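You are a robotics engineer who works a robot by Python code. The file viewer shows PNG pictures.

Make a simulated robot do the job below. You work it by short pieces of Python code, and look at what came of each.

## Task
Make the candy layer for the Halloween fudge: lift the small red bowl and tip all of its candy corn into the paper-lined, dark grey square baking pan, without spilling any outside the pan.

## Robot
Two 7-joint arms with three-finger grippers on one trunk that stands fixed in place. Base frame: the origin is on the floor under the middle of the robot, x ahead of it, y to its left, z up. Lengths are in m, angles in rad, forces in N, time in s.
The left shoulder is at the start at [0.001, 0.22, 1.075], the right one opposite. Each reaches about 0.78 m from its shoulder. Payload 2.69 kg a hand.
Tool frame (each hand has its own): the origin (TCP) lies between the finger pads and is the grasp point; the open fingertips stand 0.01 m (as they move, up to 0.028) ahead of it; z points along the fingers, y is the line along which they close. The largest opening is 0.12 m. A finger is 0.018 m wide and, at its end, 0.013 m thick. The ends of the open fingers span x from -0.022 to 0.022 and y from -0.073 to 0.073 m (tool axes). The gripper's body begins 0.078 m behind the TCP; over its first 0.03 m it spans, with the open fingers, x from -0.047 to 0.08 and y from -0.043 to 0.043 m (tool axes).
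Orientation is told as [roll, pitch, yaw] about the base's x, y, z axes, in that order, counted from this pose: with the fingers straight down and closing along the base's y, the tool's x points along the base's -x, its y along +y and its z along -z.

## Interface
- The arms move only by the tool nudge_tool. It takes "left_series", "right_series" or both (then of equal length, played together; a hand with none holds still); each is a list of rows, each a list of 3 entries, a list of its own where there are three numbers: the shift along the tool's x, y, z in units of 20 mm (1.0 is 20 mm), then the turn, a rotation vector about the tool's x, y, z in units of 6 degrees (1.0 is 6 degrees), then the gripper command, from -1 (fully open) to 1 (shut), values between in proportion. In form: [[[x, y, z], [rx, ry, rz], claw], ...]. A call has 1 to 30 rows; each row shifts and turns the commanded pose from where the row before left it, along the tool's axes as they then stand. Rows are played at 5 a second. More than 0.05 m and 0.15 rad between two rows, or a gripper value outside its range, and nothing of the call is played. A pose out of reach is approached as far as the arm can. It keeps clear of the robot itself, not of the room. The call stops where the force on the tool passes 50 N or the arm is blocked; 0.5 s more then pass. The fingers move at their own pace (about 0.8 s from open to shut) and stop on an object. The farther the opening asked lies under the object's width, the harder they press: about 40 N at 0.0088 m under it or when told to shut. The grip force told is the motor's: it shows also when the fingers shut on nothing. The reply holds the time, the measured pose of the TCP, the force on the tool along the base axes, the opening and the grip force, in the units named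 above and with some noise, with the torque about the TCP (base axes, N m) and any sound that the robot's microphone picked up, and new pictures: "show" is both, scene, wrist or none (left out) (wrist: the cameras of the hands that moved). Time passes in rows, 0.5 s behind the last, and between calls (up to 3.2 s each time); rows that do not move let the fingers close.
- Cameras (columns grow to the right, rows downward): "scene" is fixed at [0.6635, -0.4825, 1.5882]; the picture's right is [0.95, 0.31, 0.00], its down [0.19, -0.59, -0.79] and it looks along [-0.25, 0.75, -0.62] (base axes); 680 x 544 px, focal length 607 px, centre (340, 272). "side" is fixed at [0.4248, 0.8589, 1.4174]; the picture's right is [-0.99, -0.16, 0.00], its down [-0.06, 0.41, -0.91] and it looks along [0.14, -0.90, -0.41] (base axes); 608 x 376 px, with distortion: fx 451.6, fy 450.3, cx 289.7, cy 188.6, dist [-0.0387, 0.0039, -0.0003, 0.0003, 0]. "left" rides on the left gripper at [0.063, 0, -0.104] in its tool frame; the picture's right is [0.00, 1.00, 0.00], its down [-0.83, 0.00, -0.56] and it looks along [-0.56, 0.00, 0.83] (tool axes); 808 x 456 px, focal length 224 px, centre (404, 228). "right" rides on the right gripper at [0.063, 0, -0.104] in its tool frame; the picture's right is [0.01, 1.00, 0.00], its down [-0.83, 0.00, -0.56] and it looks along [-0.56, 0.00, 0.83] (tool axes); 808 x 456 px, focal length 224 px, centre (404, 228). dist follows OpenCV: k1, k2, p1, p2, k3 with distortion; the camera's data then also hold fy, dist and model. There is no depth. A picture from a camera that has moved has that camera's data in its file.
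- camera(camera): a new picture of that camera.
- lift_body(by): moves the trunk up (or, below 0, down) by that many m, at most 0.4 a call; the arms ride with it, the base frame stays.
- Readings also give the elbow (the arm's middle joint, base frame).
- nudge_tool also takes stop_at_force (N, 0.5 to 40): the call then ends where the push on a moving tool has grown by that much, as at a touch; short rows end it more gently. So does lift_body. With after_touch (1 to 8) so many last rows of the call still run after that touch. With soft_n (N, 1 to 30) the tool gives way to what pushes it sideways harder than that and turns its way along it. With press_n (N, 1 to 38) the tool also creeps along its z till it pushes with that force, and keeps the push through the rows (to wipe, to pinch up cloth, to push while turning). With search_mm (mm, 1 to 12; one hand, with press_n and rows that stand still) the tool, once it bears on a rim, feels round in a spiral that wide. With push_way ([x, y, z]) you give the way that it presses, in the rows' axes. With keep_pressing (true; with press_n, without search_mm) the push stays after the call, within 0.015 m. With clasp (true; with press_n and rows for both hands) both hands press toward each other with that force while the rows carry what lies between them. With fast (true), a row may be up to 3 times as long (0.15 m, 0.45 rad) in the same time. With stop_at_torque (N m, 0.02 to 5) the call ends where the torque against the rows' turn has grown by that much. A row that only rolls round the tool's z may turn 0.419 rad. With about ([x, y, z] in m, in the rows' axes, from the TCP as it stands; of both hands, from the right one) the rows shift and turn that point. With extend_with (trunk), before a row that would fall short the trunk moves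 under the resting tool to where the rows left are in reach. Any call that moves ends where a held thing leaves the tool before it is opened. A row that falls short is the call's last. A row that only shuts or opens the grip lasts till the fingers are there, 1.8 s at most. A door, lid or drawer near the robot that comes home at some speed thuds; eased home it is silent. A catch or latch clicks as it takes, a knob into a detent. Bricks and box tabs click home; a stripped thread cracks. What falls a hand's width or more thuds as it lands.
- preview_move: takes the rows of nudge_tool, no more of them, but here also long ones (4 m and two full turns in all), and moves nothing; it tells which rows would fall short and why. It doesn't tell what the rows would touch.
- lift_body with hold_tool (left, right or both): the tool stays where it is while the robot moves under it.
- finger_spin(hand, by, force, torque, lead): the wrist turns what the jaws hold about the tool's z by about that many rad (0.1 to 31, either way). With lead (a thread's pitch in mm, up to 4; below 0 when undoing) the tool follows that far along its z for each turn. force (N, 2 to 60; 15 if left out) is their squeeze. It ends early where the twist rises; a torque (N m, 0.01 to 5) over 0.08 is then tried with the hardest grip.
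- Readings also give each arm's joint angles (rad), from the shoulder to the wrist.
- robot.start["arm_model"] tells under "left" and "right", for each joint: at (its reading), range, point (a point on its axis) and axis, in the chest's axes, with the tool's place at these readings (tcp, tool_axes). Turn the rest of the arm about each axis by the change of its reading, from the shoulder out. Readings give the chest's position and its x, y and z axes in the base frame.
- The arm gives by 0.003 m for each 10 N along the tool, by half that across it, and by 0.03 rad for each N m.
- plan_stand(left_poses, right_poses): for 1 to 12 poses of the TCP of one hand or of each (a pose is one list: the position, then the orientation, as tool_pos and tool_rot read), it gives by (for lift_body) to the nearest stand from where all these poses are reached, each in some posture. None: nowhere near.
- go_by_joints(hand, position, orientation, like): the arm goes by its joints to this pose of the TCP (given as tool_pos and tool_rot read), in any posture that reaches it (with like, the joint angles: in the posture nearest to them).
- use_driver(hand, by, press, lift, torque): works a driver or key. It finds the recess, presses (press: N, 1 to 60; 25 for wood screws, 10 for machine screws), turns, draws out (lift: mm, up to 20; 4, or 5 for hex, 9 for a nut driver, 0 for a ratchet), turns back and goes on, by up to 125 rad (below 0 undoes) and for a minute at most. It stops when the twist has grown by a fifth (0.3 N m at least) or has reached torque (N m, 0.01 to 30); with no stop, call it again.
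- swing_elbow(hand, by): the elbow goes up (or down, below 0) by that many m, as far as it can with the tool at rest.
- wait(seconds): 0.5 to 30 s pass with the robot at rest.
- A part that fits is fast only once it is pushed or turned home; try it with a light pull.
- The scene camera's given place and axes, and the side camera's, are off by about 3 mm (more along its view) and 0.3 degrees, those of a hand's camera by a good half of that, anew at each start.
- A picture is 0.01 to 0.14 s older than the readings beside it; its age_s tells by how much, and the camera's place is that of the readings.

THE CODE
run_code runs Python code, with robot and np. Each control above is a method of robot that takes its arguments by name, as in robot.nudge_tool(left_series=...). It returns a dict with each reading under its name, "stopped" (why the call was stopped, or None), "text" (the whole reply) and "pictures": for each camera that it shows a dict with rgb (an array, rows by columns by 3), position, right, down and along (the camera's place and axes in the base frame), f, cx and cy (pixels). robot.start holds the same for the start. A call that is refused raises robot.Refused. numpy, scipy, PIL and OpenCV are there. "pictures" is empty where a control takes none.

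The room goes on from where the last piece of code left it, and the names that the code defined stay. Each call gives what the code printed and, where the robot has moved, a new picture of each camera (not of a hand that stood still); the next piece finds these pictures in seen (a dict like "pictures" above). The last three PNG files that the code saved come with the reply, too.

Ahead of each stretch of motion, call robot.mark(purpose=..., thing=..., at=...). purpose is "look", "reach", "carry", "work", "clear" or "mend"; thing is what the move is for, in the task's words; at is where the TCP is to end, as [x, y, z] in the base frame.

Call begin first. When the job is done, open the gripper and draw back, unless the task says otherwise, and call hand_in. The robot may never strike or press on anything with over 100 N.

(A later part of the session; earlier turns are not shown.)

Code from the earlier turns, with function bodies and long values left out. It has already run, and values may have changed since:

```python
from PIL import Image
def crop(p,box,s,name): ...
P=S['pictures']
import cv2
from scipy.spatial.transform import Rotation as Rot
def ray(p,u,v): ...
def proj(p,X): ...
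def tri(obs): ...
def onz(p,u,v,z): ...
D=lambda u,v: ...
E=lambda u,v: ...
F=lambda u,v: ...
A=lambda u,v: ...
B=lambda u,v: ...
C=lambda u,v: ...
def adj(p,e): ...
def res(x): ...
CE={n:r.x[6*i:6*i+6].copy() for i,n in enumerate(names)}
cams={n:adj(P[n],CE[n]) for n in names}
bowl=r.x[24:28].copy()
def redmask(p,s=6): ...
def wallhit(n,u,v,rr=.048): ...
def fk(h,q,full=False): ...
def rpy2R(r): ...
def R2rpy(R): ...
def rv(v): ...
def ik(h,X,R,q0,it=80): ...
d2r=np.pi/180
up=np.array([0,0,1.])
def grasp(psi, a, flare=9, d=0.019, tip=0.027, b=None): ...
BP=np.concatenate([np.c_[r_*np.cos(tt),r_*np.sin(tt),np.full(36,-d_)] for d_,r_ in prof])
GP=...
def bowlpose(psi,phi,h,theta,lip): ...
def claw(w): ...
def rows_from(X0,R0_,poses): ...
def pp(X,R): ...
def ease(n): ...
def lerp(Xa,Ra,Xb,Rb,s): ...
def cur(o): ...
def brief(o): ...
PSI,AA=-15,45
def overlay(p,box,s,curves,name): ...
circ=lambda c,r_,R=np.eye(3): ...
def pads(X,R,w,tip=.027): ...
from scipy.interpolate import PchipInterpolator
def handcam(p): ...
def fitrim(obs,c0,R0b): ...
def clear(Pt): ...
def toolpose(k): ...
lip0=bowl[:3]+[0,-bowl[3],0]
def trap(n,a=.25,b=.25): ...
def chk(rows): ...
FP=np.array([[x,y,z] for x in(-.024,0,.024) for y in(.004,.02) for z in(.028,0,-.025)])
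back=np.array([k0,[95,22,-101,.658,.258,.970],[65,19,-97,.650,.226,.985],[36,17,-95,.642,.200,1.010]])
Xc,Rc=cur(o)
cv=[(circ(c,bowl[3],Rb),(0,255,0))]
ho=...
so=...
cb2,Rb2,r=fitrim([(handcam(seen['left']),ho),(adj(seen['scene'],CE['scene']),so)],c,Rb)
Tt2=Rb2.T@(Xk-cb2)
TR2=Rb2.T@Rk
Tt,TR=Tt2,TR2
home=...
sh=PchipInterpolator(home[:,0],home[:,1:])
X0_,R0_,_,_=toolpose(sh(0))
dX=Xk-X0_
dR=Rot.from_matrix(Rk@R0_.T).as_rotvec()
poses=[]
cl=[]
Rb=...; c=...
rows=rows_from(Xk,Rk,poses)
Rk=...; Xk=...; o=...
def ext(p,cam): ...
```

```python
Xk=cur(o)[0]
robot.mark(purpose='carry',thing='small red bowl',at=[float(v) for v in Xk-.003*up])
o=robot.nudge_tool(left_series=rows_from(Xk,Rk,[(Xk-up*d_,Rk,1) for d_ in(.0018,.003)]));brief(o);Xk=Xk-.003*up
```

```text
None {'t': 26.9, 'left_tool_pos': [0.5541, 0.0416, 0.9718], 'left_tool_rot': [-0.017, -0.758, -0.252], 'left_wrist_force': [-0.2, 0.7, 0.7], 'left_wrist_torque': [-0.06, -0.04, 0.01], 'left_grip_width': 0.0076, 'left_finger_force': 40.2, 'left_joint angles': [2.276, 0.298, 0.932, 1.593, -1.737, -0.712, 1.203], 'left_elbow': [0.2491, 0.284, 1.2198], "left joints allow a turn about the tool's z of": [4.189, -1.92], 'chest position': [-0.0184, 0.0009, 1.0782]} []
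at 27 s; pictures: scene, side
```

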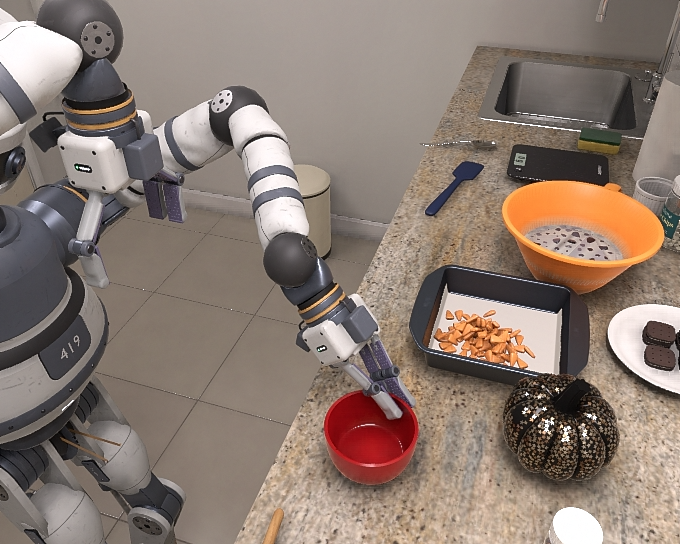

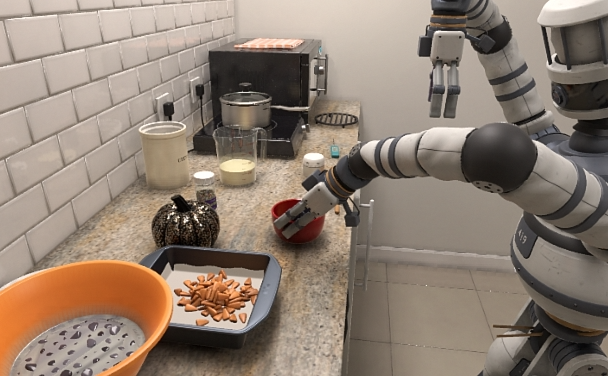

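```python
W=np.array([Xk,Xk-.04*Rk[:,2]+.022*up,[.47,.13,1.10]])
sw=PchipInterpolator([0,.35,1],W)
poses=[(Xk,Rk,claw(.034))]*2+[(sw(s),Rk,claw(.034 if s<.45 else .12)) for s in trap(10,.4,.3)]
rows=rows_from(Xk,Rk,poses)
if chk(rows):
    robot.mark(purpose='clear',thing='small red bowl',at=[float(v) for v in W[-1]])
    o=robot.nudge_tool(left_series=rows,show='both');brief(o)
    a=robot.camera(camera='scene')['pictures']['scene'];b=robot.camera(camera='side')['pictures']['side']
    crop(a,(290,170,680,520),3,'a.png');crop(b,(100,170,380,376),4,'b.png')
    d=np.abs(cv2.GaussianBlur(a['rgb'].astype(np.float32),(3,3),0)-cv2.GaussianBlur(P['scene']['rgb'].astype(np.float32),(3,3),0))
    Image.fromarray(np.clip(d*3,0,255).astype(np.uint8)).resize((1360,1088)).save('c.png')
    print(ext(P['scene'],cams['scene']),ext(a,cams['scene']))
```

```text
max step 0.03068636656187047 0.0 12
every row is in reach
None {'t': 30.4, 'left_tool_pos': [0.471, 0.1279, 1.0993], 'left_tool_rot': [-0.009, -0.756, -0.258], 'left_wrist_force': [0.0, 0.2, -0.2], 'left_wrist_torque': [0.01, 0.01, -0.01], 'left_grip_width': 0.1198, 'left_finger_force': 0.0, 'left_joint angles': [2.641, 0.66, 1.002, 1.88, -1.443, -0.937, 0.927], 'left_elbow': [0.1558, 0.379, 1.268], "left joints allow a turn about the tool's z of": [3.84, -2.269], 'chest position': [-0.02, 0.0002, 1.0795]} []
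(array([322.66666667, 391.16666667]), array([418.83333333, 486.16666667])) (array([323.33333333, 390.        ]), array([418.83333333, 484.        ]))
at 30 s; pictures: scene, left, side, a.png, b.png, c.png
```

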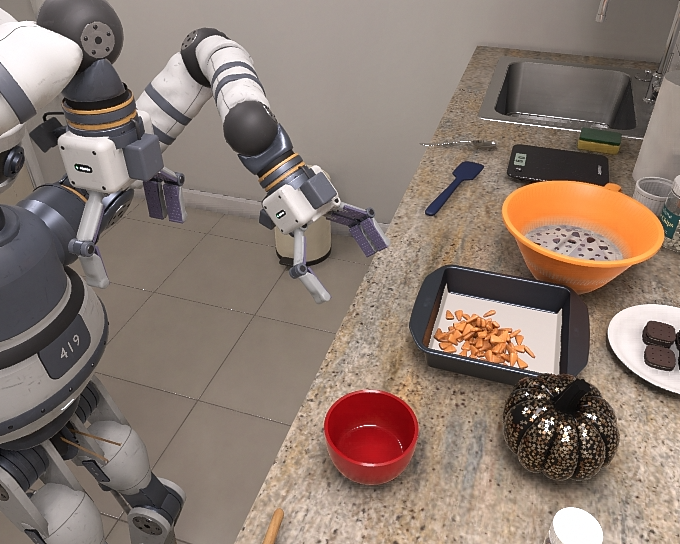

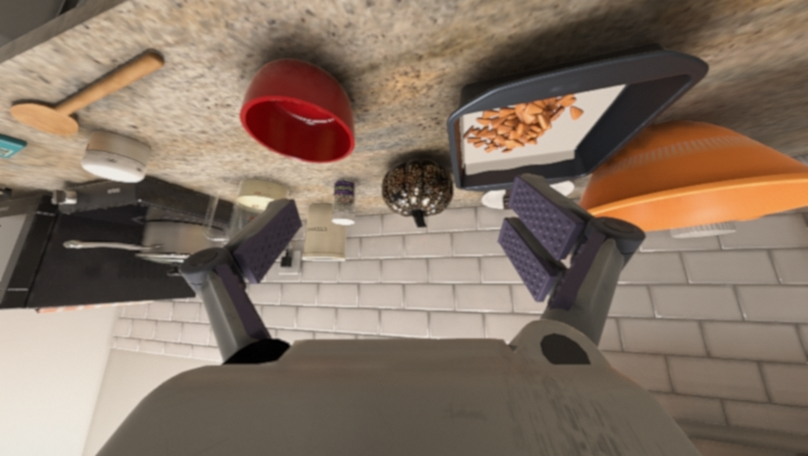

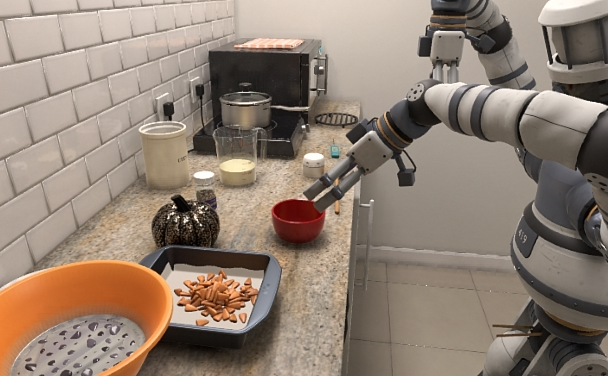

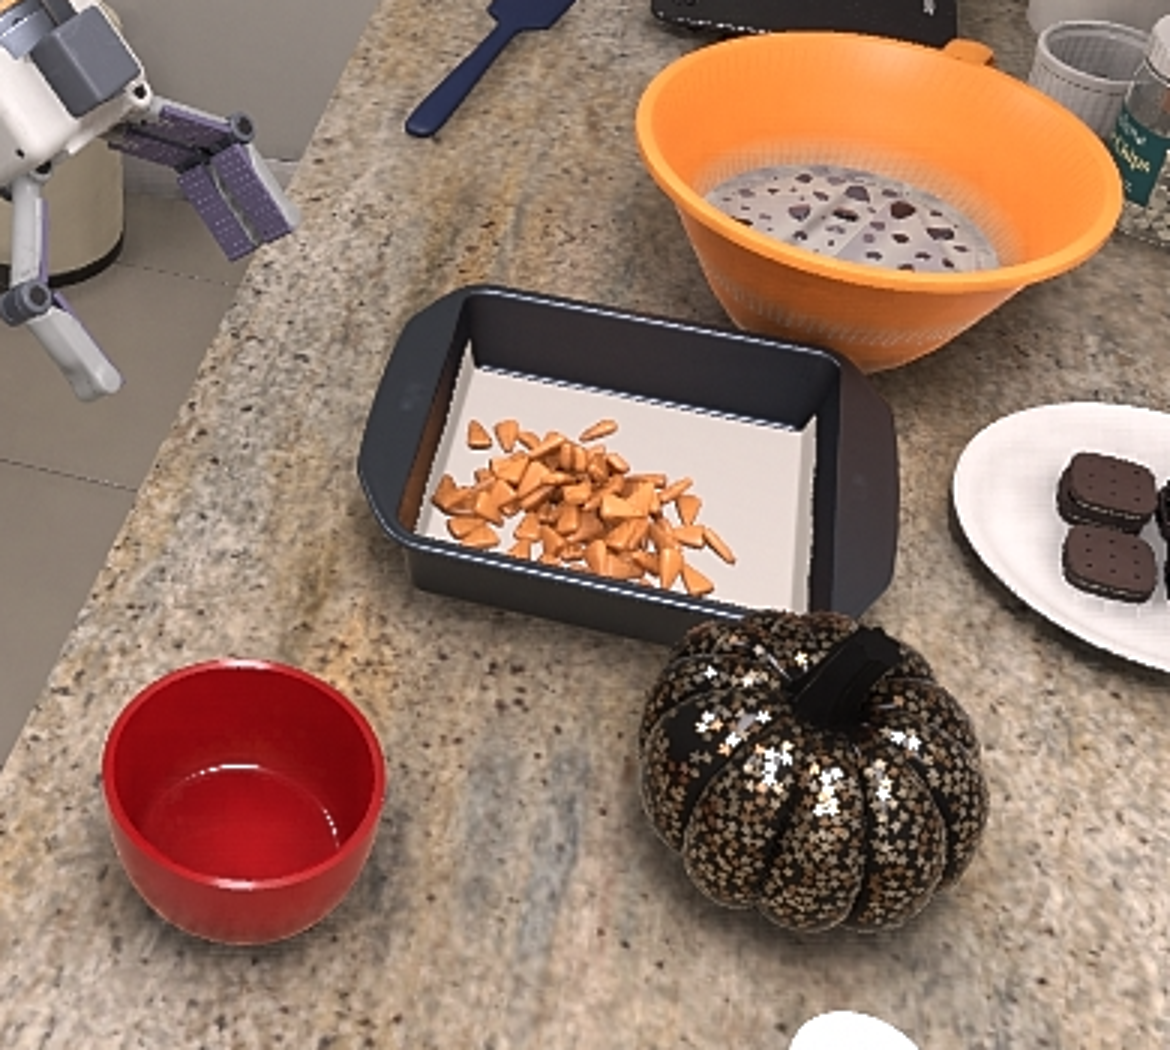

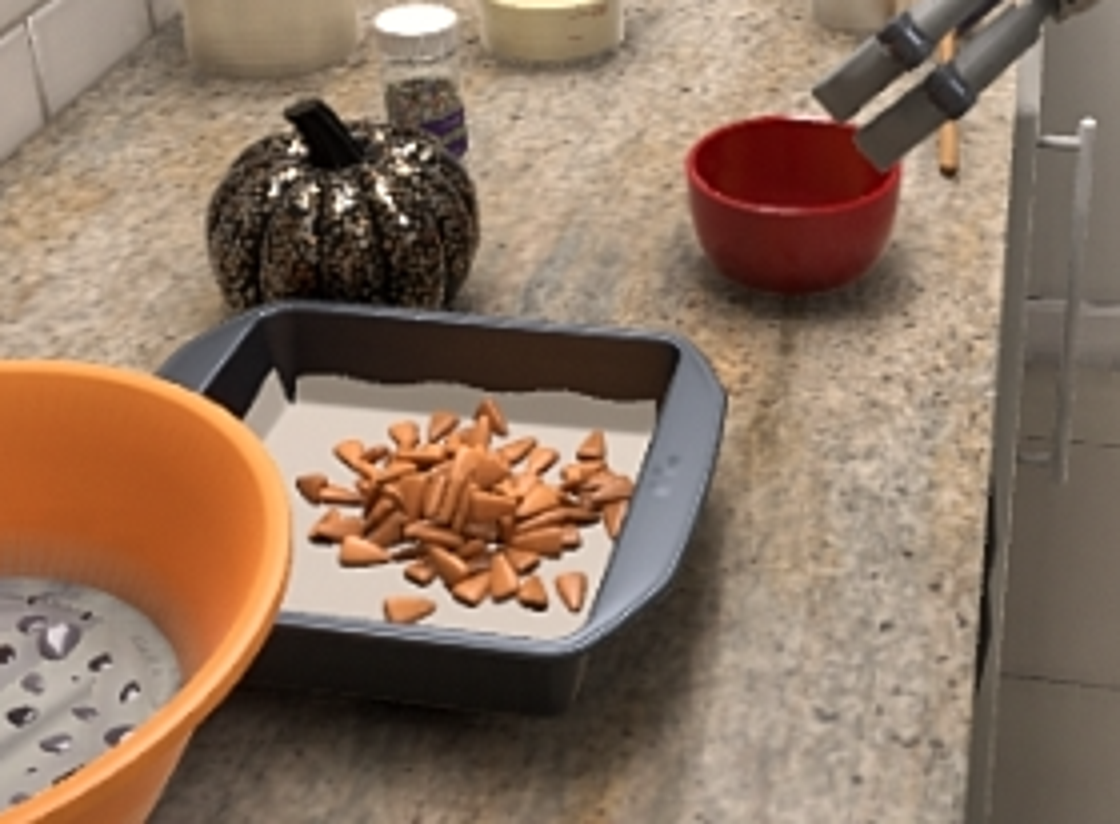

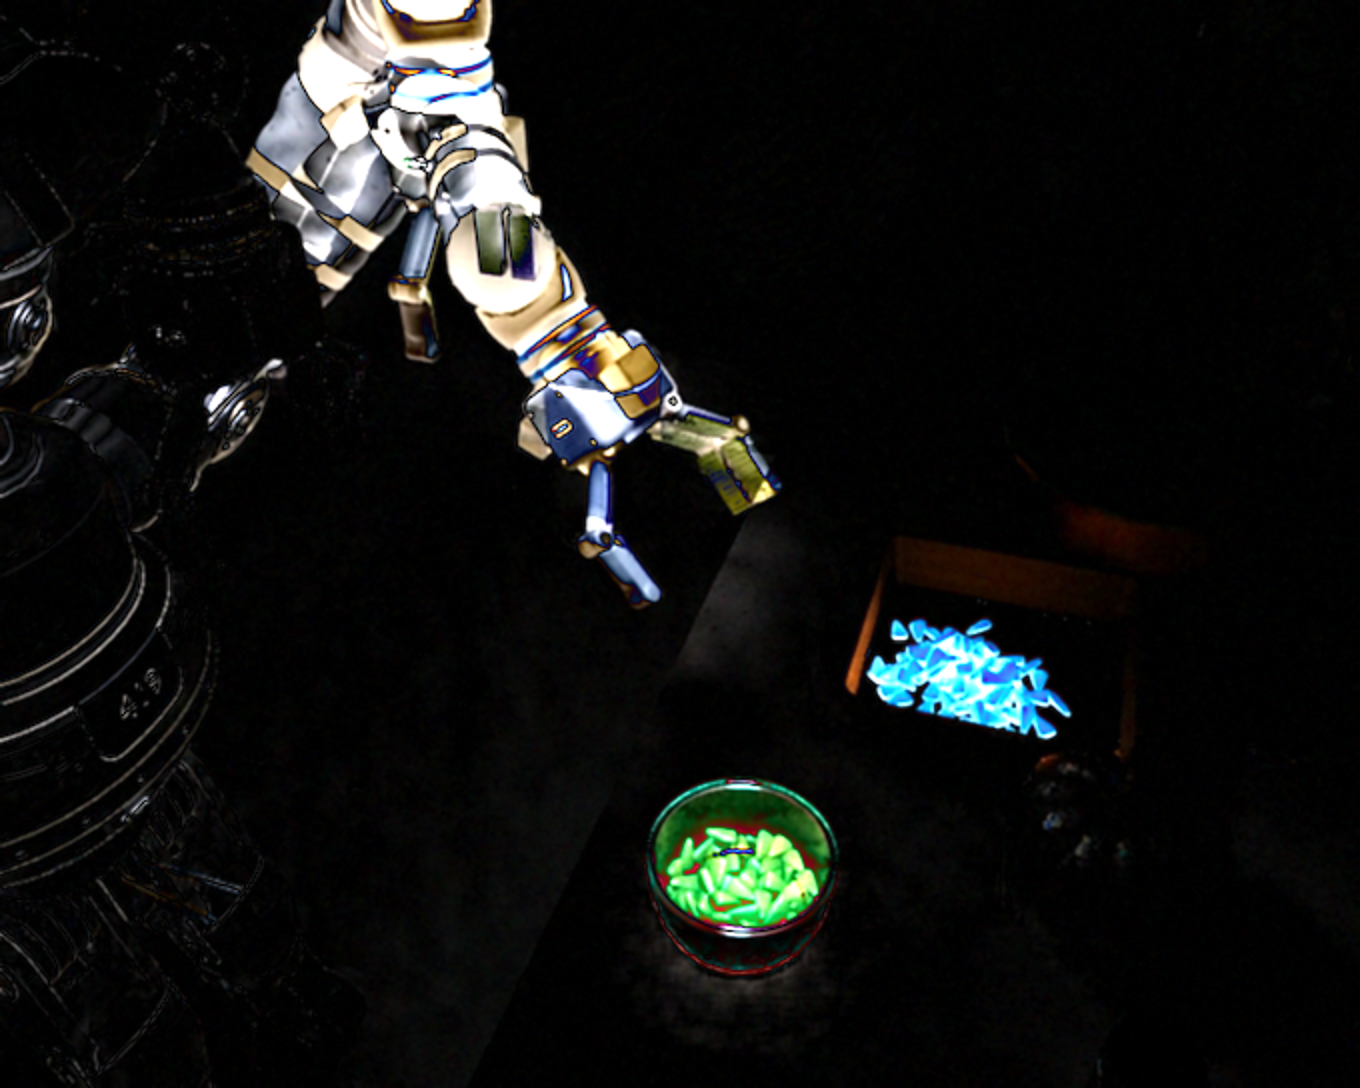

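Request:
hand_in()

```text
Handed in.
```

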